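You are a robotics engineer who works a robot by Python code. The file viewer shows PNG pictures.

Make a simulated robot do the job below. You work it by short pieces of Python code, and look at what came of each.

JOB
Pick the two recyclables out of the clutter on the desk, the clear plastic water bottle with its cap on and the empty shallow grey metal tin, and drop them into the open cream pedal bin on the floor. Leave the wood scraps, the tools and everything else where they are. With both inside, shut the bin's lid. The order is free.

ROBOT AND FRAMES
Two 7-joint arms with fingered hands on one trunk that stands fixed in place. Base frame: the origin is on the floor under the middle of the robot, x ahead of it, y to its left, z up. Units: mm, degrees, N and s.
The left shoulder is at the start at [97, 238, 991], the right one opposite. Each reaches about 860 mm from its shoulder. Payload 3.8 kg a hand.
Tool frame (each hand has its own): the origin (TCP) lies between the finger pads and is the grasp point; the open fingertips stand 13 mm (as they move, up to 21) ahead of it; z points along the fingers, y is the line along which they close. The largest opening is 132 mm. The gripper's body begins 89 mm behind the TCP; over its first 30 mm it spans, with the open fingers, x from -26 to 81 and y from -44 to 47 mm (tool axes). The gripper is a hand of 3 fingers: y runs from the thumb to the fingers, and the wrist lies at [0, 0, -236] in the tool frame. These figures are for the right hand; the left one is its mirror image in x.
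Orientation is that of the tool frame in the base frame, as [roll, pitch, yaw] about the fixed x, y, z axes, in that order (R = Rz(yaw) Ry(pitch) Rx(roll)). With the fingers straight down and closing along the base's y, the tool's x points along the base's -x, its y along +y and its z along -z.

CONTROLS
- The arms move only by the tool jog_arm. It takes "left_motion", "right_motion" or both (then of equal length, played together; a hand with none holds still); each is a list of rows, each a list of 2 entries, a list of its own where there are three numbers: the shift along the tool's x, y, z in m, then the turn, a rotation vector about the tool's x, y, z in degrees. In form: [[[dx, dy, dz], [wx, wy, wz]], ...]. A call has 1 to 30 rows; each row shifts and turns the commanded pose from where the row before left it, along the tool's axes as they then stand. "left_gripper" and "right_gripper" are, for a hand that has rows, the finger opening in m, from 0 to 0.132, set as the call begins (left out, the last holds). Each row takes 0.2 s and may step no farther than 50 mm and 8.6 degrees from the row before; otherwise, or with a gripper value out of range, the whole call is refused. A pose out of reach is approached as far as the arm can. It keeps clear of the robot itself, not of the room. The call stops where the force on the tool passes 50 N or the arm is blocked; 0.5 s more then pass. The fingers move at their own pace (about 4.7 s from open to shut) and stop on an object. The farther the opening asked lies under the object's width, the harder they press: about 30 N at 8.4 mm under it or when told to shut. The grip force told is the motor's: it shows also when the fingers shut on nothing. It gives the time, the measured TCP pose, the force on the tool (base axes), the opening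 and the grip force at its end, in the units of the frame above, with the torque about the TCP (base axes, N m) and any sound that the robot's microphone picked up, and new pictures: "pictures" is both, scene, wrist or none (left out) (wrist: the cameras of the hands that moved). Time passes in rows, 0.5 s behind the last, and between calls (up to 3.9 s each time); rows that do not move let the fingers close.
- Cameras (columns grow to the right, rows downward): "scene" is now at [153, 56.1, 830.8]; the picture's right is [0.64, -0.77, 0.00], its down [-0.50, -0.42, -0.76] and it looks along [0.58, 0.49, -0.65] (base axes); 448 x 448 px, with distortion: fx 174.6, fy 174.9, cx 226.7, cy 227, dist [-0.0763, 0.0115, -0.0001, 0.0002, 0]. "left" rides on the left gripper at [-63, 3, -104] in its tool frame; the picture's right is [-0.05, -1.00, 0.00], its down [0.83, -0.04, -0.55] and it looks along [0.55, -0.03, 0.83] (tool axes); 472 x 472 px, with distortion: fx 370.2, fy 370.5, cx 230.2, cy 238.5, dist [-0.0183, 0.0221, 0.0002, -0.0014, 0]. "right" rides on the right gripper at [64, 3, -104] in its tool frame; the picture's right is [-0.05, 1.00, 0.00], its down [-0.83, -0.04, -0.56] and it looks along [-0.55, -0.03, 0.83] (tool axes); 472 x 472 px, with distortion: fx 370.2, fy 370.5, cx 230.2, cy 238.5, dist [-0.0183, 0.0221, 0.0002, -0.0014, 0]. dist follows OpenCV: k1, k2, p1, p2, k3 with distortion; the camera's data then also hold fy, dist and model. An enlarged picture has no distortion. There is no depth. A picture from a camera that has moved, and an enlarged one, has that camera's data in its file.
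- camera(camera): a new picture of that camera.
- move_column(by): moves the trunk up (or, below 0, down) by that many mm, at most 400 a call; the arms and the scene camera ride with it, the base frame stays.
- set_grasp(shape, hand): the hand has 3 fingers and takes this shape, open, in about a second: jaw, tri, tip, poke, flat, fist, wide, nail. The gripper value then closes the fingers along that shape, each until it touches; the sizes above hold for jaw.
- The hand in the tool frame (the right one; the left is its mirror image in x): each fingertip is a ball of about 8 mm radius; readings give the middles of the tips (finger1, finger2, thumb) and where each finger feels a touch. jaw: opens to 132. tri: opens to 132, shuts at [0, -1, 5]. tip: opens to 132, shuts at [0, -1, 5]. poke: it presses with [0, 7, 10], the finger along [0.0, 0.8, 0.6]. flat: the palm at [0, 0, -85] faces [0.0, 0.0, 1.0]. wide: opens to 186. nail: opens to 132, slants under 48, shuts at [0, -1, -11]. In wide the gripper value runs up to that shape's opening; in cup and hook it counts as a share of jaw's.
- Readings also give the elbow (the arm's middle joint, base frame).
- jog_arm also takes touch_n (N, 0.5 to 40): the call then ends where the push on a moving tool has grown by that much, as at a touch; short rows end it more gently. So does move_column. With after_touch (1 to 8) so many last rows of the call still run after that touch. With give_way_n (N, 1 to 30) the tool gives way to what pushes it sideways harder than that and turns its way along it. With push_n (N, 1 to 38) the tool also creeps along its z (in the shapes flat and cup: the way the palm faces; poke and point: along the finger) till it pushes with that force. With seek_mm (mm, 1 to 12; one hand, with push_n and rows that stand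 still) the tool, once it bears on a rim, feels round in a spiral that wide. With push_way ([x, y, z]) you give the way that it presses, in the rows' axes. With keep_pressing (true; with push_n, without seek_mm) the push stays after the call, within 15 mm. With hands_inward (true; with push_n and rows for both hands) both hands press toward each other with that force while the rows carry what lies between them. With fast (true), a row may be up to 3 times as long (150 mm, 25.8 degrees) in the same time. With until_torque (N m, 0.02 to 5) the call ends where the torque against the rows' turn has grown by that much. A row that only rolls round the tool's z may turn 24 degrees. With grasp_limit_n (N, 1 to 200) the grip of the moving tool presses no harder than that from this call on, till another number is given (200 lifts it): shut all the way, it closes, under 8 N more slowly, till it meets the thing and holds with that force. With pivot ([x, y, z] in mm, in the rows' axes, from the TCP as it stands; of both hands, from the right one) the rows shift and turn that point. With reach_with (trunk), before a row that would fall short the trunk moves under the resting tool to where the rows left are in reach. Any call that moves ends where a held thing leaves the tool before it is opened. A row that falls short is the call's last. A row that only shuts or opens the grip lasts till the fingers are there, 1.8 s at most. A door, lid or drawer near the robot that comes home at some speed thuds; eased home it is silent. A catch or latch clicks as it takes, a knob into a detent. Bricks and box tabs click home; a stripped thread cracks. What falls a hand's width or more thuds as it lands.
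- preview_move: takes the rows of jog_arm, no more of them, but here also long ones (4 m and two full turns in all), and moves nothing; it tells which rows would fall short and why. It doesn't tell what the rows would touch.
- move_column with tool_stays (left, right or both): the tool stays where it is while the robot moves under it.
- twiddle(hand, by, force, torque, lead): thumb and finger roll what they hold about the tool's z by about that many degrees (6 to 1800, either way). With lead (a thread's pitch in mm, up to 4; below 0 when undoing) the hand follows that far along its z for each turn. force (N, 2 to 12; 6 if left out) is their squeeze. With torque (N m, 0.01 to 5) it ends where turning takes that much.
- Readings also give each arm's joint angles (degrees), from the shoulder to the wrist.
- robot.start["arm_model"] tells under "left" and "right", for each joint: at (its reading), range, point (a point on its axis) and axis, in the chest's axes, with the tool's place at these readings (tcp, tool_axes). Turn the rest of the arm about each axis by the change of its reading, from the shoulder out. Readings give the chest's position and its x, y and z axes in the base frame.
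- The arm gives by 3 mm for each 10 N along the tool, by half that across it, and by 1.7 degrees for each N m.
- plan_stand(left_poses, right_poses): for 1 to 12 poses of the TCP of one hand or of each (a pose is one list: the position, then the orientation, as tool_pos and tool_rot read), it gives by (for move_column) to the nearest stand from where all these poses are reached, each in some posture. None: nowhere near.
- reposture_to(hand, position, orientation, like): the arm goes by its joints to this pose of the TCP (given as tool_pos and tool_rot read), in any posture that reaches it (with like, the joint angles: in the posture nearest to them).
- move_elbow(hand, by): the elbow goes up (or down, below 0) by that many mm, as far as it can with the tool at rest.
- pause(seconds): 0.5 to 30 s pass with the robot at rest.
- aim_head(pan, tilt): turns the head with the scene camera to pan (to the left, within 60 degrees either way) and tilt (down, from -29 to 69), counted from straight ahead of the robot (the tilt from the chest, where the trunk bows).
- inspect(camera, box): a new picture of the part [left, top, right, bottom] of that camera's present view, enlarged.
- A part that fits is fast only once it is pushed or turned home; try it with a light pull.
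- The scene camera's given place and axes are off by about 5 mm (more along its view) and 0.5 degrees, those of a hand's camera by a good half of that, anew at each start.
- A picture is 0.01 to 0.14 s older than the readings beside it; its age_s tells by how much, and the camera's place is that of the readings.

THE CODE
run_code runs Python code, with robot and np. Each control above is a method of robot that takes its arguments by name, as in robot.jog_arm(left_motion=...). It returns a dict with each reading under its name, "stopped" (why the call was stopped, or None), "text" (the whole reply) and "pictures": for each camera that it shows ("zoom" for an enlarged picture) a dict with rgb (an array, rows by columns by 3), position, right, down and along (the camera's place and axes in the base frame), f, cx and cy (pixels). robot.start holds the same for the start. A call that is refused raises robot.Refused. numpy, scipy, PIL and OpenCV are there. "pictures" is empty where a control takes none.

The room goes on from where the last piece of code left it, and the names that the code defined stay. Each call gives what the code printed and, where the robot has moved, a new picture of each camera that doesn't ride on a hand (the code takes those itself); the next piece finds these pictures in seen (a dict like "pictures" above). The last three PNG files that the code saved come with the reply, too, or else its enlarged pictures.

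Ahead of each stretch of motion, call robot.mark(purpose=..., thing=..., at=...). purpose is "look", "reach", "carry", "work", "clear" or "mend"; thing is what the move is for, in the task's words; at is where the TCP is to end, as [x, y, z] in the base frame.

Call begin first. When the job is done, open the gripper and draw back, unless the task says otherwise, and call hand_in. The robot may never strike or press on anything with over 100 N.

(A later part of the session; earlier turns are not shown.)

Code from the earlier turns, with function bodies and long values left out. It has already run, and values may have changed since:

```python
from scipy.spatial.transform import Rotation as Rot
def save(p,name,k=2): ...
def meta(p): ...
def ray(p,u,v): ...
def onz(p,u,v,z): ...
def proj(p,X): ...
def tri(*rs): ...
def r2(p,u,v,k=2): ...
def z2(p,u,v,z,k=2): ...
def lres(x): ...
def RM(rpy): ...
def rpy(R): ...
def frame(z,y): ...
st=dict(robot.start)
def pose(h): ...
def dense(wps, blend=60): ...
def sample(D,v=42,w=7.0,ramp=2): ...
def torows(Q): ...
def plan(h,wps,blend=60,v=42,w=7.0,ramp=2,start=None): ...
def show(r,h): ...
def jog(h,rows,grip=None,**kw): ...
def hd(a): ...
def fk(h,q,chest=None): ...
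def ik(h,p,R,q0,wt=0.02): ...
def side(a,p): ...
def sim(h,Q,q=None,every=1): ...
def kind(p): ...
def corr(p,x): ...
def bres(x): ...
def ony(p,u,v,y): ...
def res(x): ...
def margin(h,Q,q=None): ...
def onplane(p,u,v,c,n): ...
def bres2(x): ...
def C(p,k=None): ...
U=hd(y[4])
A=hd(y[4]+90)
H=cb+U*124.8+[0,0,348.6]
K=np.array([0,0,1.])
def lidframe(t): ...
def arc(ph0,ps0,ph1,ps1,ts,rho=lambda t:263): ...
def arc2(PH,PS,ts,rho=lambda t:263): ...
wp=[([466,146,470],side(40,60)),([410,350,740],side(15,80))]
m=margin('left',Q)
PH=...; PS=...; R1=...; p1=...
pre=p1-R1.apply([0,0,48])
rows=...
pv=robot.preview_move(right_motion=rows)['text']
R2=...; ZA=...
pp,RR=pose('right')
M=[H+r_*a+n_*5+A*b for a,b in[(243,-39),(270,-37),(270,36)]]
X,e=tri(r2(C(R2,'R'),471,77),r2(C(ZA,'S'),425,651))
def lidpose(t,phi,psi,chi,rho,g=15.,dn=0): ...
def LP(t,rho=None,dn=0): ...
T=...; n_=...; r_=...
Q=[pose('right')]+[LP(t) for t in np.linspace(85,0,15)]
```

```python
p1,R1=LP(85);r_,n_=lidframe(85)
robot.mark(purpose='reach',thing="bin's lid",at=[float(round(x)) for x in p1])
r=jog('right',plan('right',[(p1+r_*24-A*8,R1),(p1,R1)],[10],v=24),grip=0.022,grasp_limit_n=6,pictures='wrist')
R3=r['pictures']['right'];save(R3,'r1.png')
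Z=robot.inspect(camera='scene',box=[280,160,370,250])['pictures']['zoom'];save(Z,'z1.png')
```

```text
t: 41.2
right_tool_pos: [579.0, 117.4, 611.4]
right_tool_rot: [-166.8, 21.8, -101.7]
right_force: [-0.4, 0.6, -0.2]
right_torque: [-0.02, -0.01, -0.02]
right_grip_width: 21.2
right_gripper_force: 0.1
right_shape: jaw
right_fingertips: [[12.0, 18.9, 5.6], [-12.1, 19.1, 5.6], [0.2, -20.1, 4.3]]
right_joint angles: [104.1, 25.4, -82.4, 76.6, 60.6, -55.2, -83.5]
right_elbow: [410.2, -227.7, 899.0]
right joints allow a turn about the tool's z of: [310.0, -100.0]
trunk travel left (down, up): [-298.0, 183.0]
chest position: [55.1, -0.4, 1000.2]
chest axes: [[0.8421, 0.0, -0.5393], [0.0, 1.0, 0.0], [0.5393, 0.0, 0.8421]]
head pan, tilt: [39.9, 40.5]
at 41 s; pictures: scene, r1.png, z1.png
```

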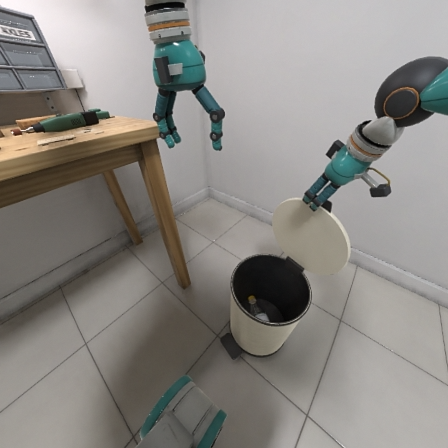

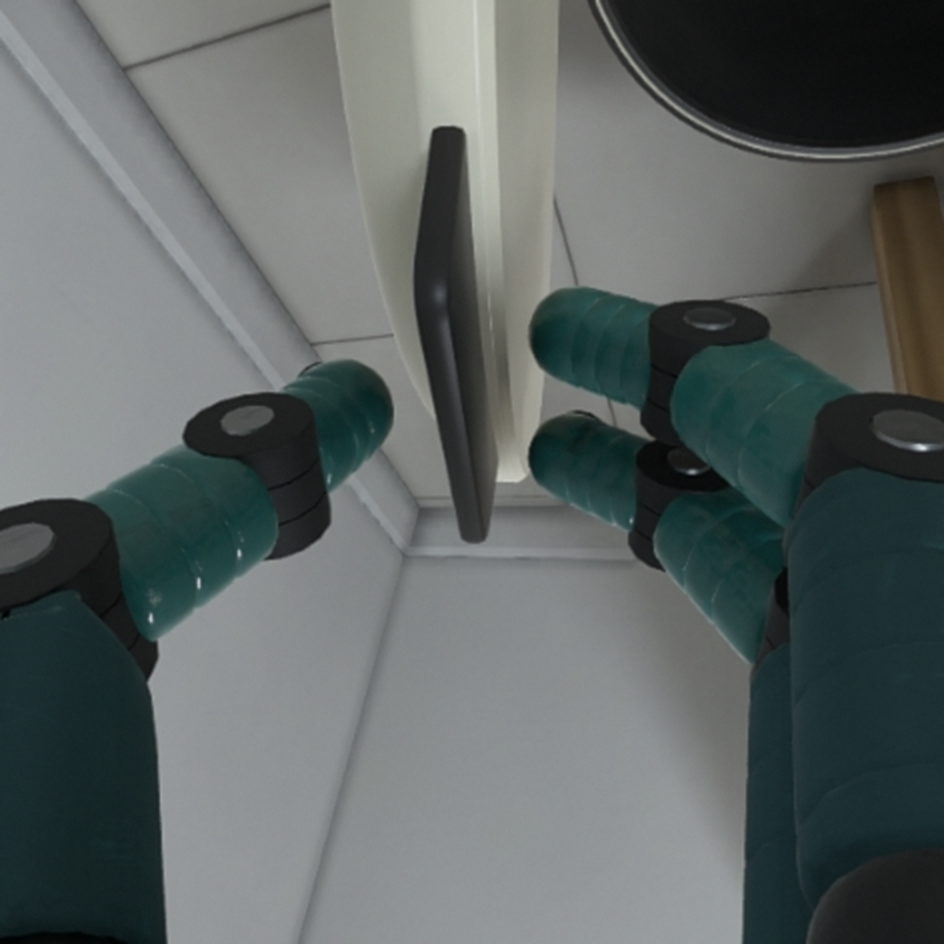

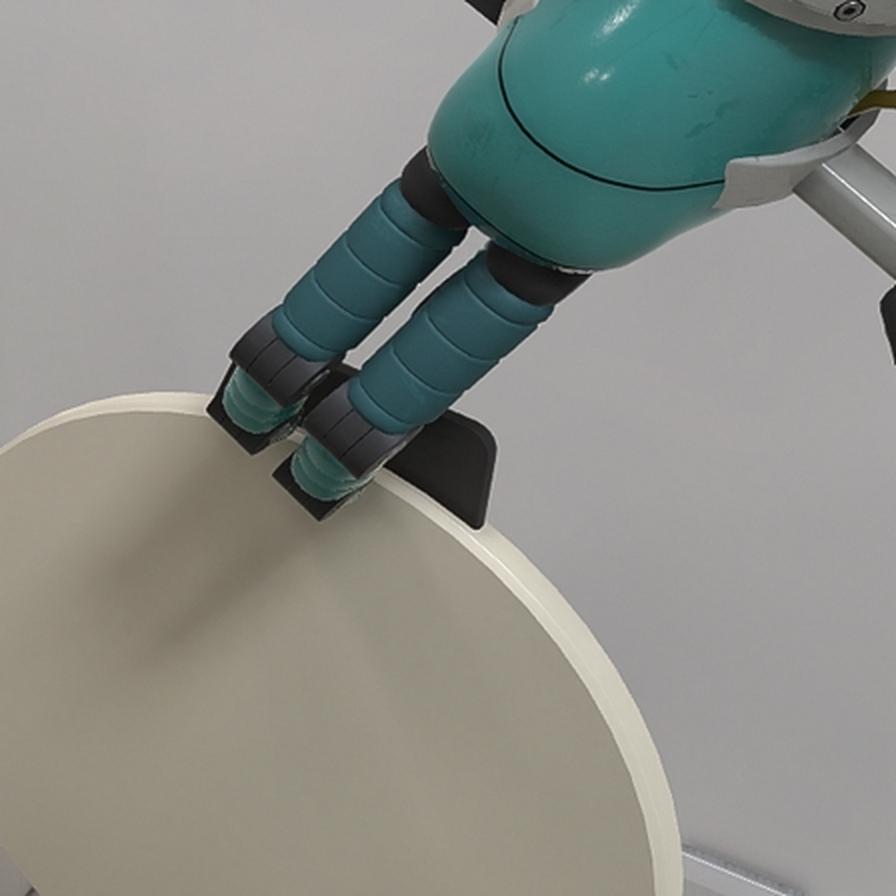

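```python
pe,_=LP(0)
robot.mark(purpose='work',thing="bin's lid",at=[float(round(x)) for x in pe])
rows=torows([pose('right')]+[LP(t) for t in(83,80,77,74)])
r=jog('right',rows,grip=0.014,touch_n=8,pictures='wrist')
R4=r['pictures']['right'];save(R4,'r1.png')
Z=robot.inspect(camera='scene',box=[195,180,380,365])['pictures']['zoom'];save(Z,'z1.png')
```

```text
t: 43.8
right_tool_pos: [531.2, 127.0, 605.3]
right_tool_rot: [-159.3, 27.8, -96.7]
right_force: [0.8, 0.7, 0.1]
right_torque: [0.0, 0.01, 0.0]
right_grip_width: 13.4
right_gripper_force: 0.0
right_shape: jaw
right_fingertips: [[12.0, 14.9, 4.1], [-12.0, 14.9, 5.0], [0.0, -15.4, 5.0]]
right_joint angles: [99.3, 28.2, -85.0, 91.7, 39.6, -54.5, -66.7]
right_elbow: [404.3, -252.6, 879.3]
right joints allow a turn about the tool's z of: [260.0, -190.0]
trunk travel left (down, up): [-298.0, 183.0]
chest position: [54.9, -0.1, 1000.8]
chest axes: [[0.8425, 0.0, -0.5386], [0.0, 1.0, 0.0], [0.5386, 0.0, 0.8425]]
head pan, tilt: [39.9, 40.5]
at 44 s; pictures: scene, r1.png, z1.png
```

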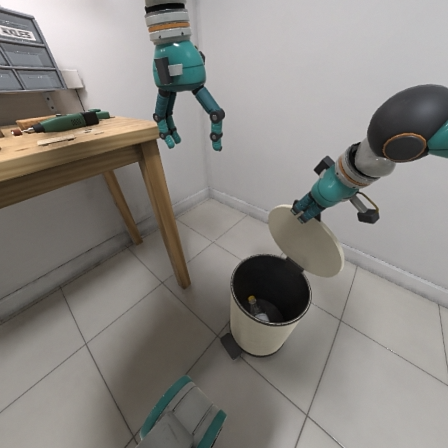

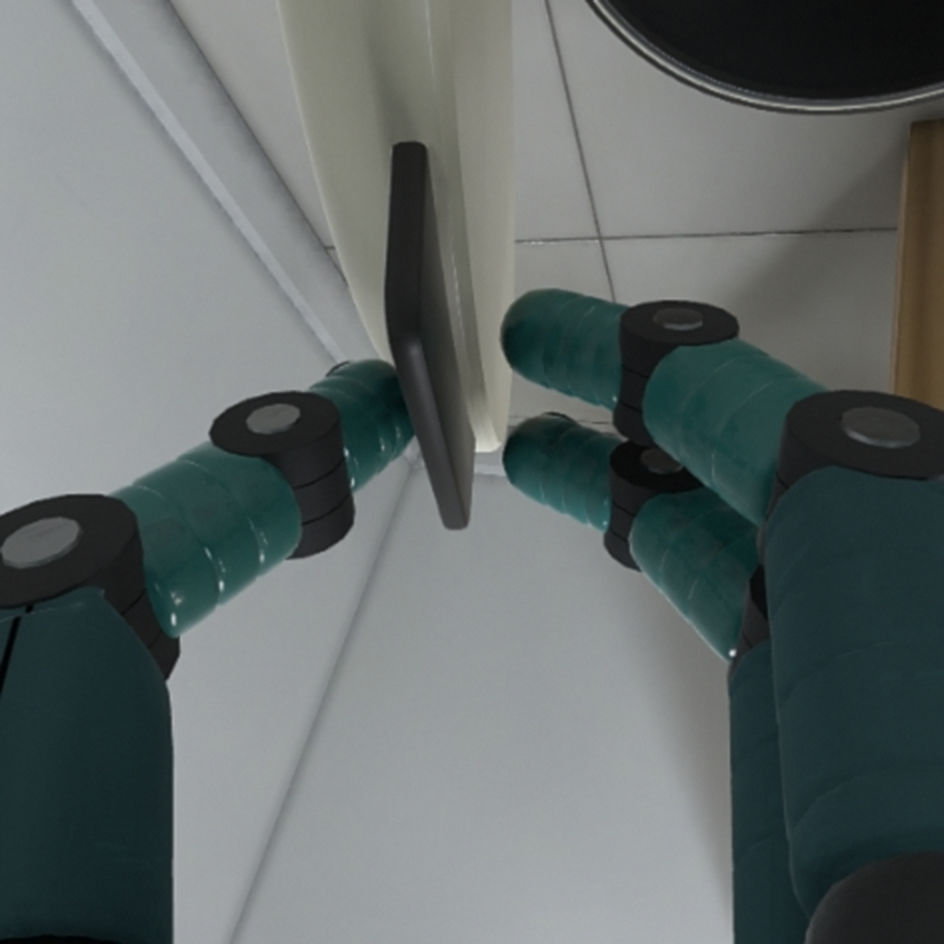

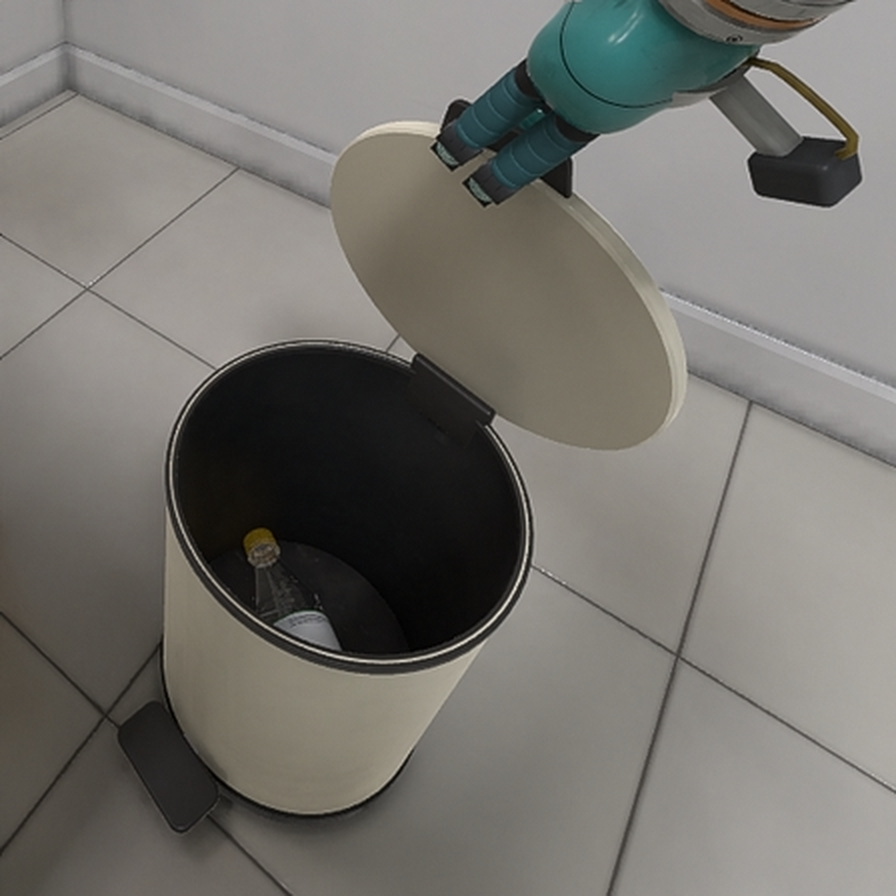

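```python
ts=[71,66,60,53.5,47,40.5,34,27.5,21.5,16,12,9]
rows=torows([pose('right')]+[LP(t) for t in ts])
pv=robot.preview_move(right_motion=rows)['text'];print(max(np.linalg.norm(x[1]) for x in rows),pv)
if pv.startswith('every'):
    r=jog('right',rows,pictures='wrist')
    R5=r['pictures']['right'];save(R5,'r1.png')
    Z5=robot.inspect(camera='scene',box=[200,240,320,360])['pictures']['zoom'];save(Z5,'z1.png')
    print(LP(9)[0])
```

```text
5.755602133909 every row is in reach
right fingertips at the last pose, as now bent (base frame): [[343.0, 166.0, 378.0], [326.0, 182.0, 386.0], [351.0, 179.0, 408.0]]
t: 46.7
right_tool_pos: [338.7, 173.2, 395.8]
right_tool_rot: [-119.7, 18.9, -42.2]
right_force: [-0.1, 0.0, -1.7]
right_torque: [0.0, 0.01, -0.04]
right_grip_width: 14.7
right_gripper_force: 0.0
right_shape: jaw
right_fingertips: [[12.3, 15.4, 5.0], [-12.0, 14.9, 5.0], [0.0, -15.4, 5.0]]
right_touch: [[9.7, 10.1, 1.9], -, -]
right_joint angles: [67.3, 11.3, -107.4, 65.6, -56.4, -38.6, -39.9]
right_elbow: [261.7, -217.7, 713.9]
right joints allow a turn about the tool's z of: [360.0, -160.0]
trunk travel left (down, up): [-298.0, 183.0]
chest position: [55.0, -0.1, 1000.4]
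chest axes: [[0.8423, 0.0, -0.5391], [0.0, 1.0, 0.0], [0.5391, 0.0, 0.8423]]
head pan, tilt: [39.9, 40.5]
[339.8 172.1 398.7]
at 47 s; pictures: scene, r1.png, z1.png
```

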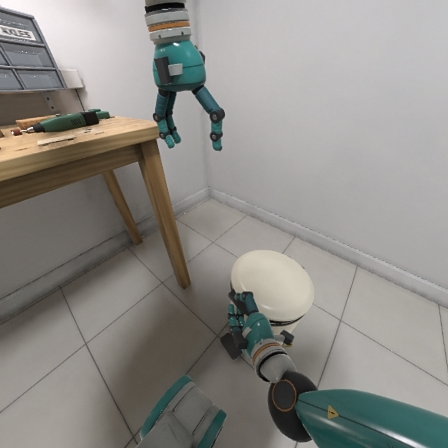

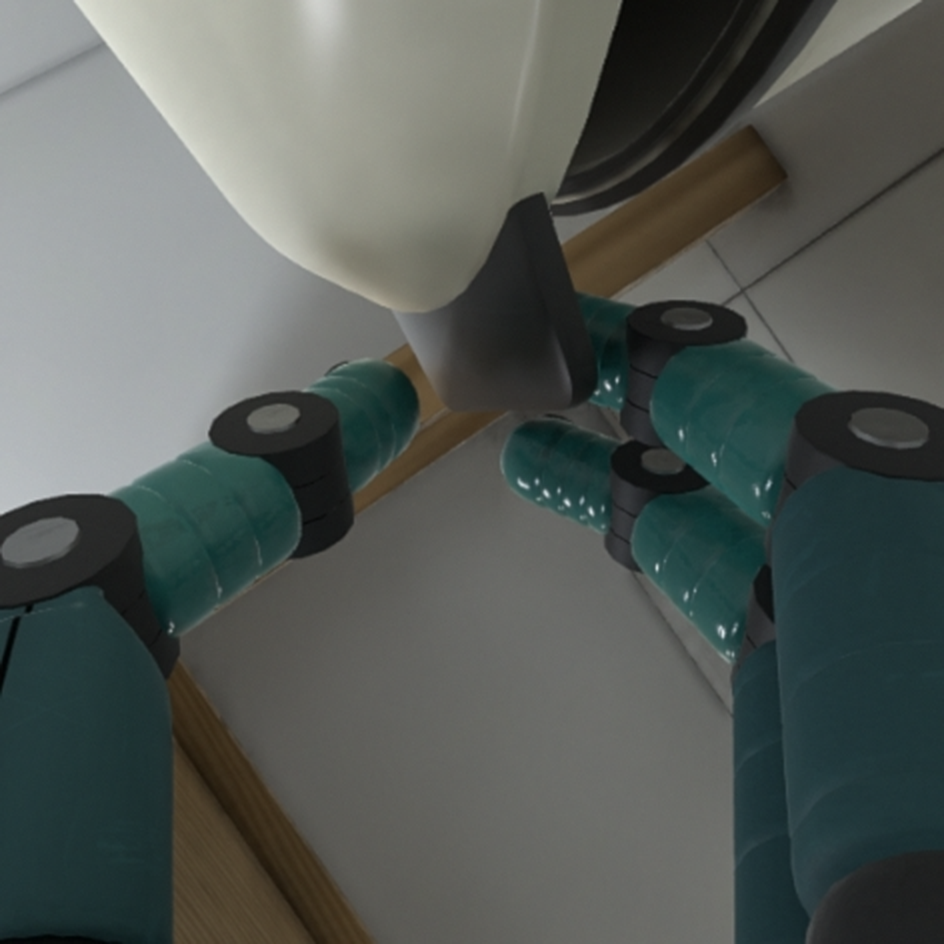

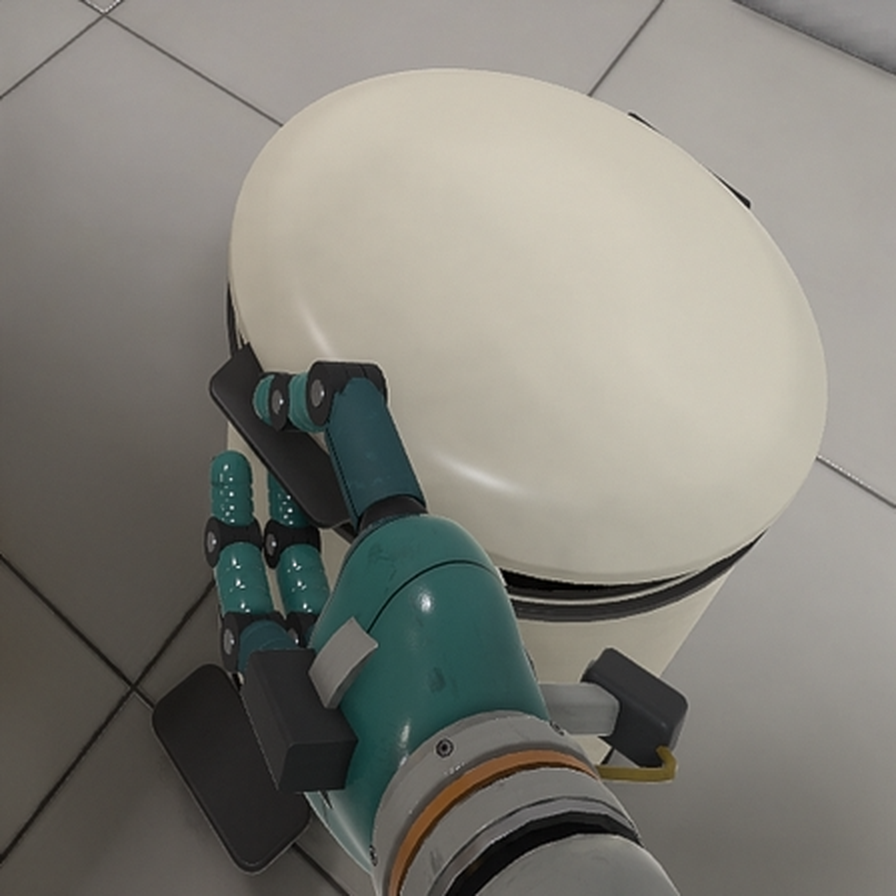

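```python
rows=torows([pose('right')]+[LP(t) for t in(6.5,4.5,2.7,1.1,-0.2)])
r=jog('right',rows,touch_n=6,pictures='wrist')
R6=r['pictures']['right'];save(R6,'r1.png')
Z6=robot.inspect(camera='scene',box=[200,240,320,360])['pictures']['zoom'];save(Z6,'z1.png')
```

```text
t: 48.8
right_tool_pos: [336.8, 173.1, 357.5]
right_tool_rot: [-119.9, 12.3, -36.7]
right_force: [-0.4, -0.6, -0.2]
right_torque: [0.01, 0.0, 0.01]
right_grip_width: 14.4
right_gripper_force: 0.1
right_shape: jaw
right_fingertips: [[11.9, 13.9, 4.6], [-12.0, 14.9, 5.0], [0.0, -15.4, 5.0]]
right_joint angles: [65.5, 5.8, -110.7, 51.6, -66.3, -34.9, -33.8]
right_elbow: [242.2, -193.0, 705.8]
right joints allow a turn about the tool's z of: [210.0, -150.0]
trunk travel left (down, up): [-298.0, 183.0]
chest position: [55.0, -0.1, 1000.4]
chest axes: [[0.8423, 0.0, -0.539], [0.0, 1.0, 0.0], [0.539, 0.0, 0.8423]]
head pan, tilt: [39.9, 40.5]
at 49 s; pictures: scene, r1.png, z1.png
```

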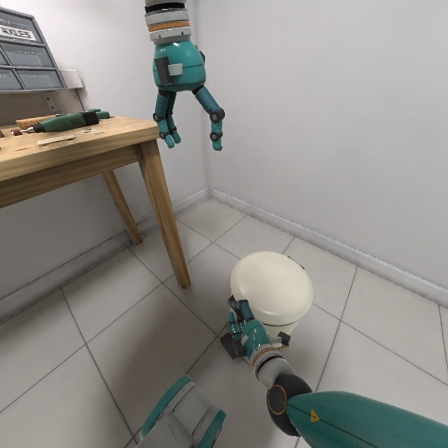

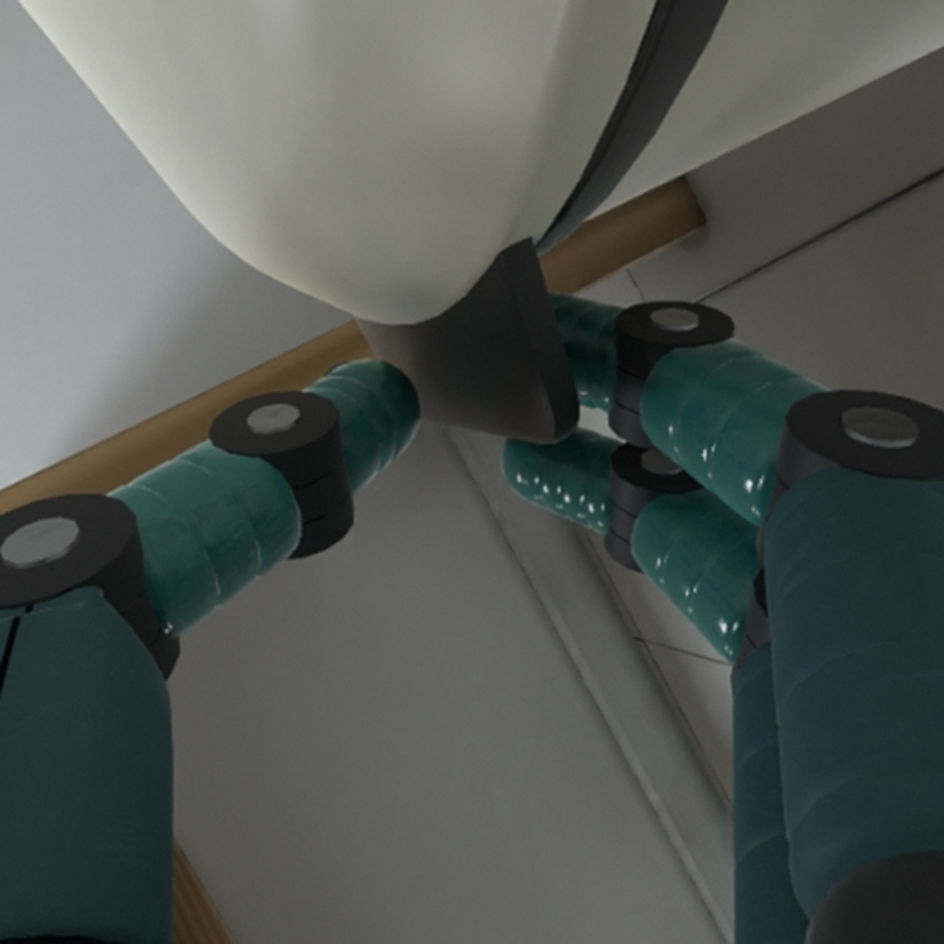

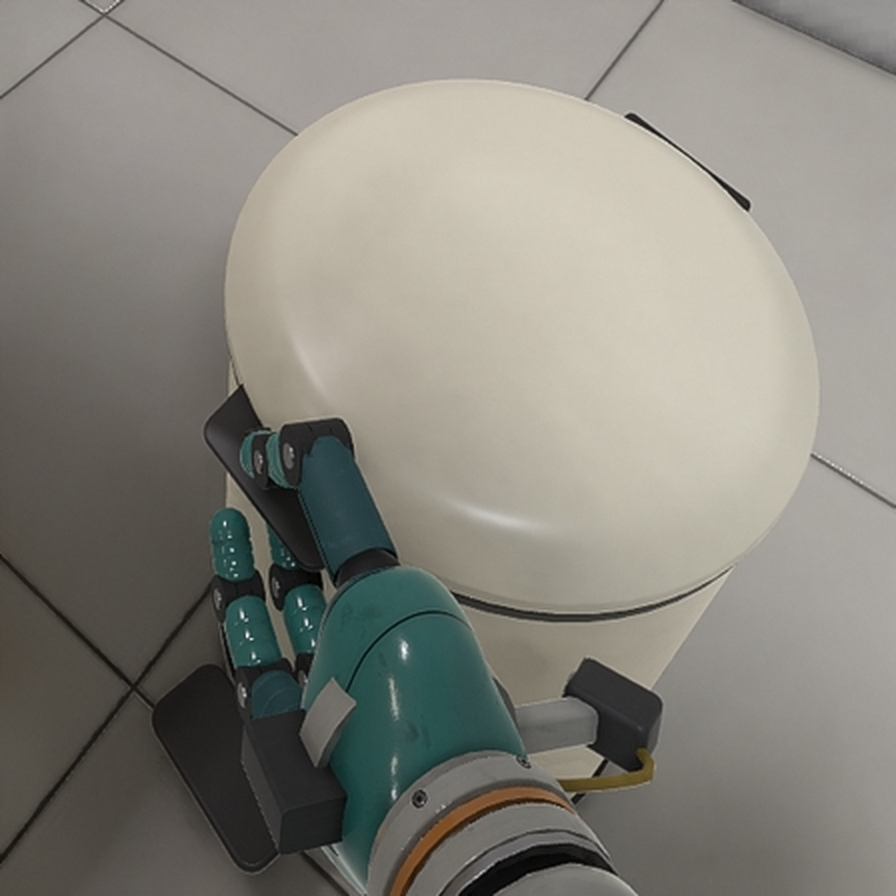

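```python
p0,Re=pose('right');Rz=lambda a:Rot.from_euler('z',a,degrees=True)
Ro=Rz(7)*Re
Rf=Rot.from_rotvec(hd(160)*14,degrees=True)*Ro
wp=[(p0-U*36-A*8,Ro),(p0-U*38-A*40+K*120,Ro),([345,45,590],Rf)]
Q=sample(dense([pose('right')]+wp,[12,50]),v=36)
for p,R in Q:
    T=p+R.apply([[12,16,5],[12,50,5]])-H;print(p,'finger rad',-T@U,'z',T[:,2],'wrist',p-R.apply([0,0,236]))
rows=torows(Q);pv=robot.preview_move(right_motion=rows)['text'];print(margin('right',Q),pv)
if pv.startswith('every'):
    robot.mark(purpose='clear',thing="bin's lid",at=[345,45,590])
    r=jog('right',rows,grip=0.09)
    Z=robot.inspect(camera='scene',box=[195,210,350,365])['pictures']['zoom'];save(Z,'z1.png')
    Z=robot.inspect(camera='scene',box=[0,20,180,200])['pictures']['zoom'];save(Z,'z2.png')
```

```text
[336.8 173.1 357.5] finger rad [261.2 273.7] z [ -9.6 -38.4] wrist [234.6  -5.9 472.4]
[325.2 173.3 357.5] finger rad [272.3 284.2] z [ -9.6 -38.4] wrist [230.   -9.5 472.4]
[302.7 173.  360.4] finger rad [293.6 304.5] z [ -6.8 -35.6] wrist [221.2 -16.3 475.3]
[297.1 164.7 393. ] finger rad [297.1 307.8] z [25.9 -2.9] wrist [217.5 -25.4 508. ]
[294.5 156.2 426.6] finger rad [297.6 308.4] z [59.4 30.6] wrist [214.9 -33.9 541.5]
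[294.  145.4 459.5] finger rad [295.6 306.3] z [92.4 63.8] wrist [214.8 -43.8 576.2]
[299.  129.5 489.9] finger rad [287.  297.8] z [123.   94.8] wrist [220.9 -56.5 612.4]
[309.2 109.4 516.2] finger rad [272.4 283.4] z [149.6 122.2] wrist [233.2 -71.  648.1]
[321.2  87.9 540.8] finger rad [255.9 267. ] z [174.5 148.2] wrist [247.6 -85.6 682.9]
[333.1  66.5 565.4] finger rad [239.4 250.7] z [199.6 174.2] wrist [262.2 -99.7 717.3]
[341.   52.2 581.8] finger rad [228.3 239.7] z [216.3 191.7] wrist [ 272.1 -108.8  740.1]
[345.  45. 590.] finger rad [222.8 234.3] z [224.6 200.5] wrist [ 277.  -113.3  751.3]
(array([ 63.8,  28.8,  25.2,  16.4,  95.3,  65.3, 101.8]), np.float64(0.0), 689, 14, 34, array([ 106.2,   41.9, -121.8,  127.6,  -13.4,  -47.9,  -70.2])) every row is in reach
right fingertips at the last pose, as now bent (base frame): [[348.0, 34.0, 574.0], [328.0, 46.0, 578.0], [352.0, 56.0, 598.0]]
t: 51.4
right_tool_pos: [342.9, 46.0, 589.5]
right_tool_rot: [-133.5, 9.5, -32.6]
right_force: [-0.6, -0.7, -0.3]
right_torque: [0.02, 0.03, -0.03]
right_grip_width: 86.5
right_gripper_force: 0.1
right_shape: jaw
right_fingertips: [[11.3, 51.4, 5.4], [-11.8, 53.0, 4.6], [0.2, -53.5, 3.5]]
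right_joint angles: [102.5, 43.3, -118.5, 128.0, -12.6, -48.2, -74.6]
right_elbow: [395.4, -336.4, 909.6]
right joints allow a turn about the tool's z of: [340.0, -140.0]
trunk travel left (down, up): [-298.0, 183.0]
chest position: [55.0, -0.1, 1000.4]
chest axes: [[0.8423, 0.0, -0.539], [0.0, 1.0, 0.0], [0.539, 0.0, 0.8423]]
head pan, tilt: [39.9, 40.5]
at 51 s; pictures: scene, z1.png, z2.png
```

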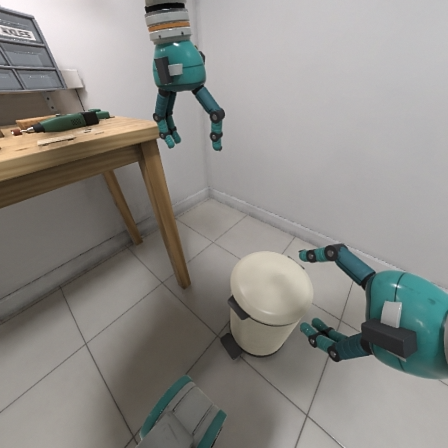

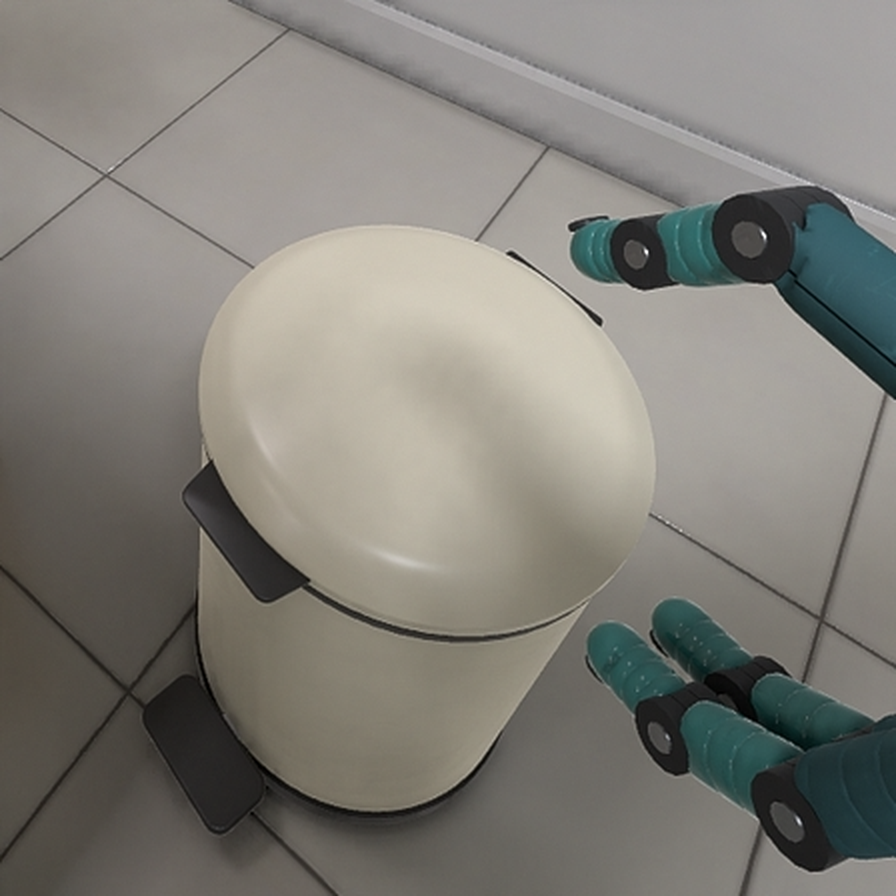

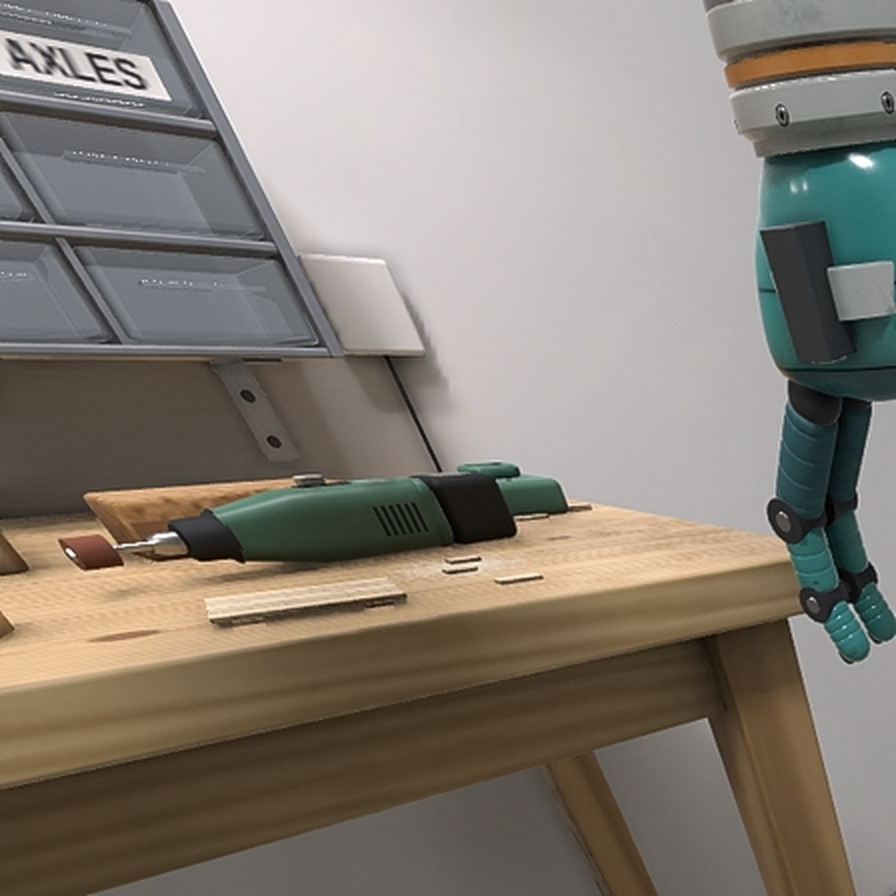

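Request:
hand_in()

```text
Handed in.
```

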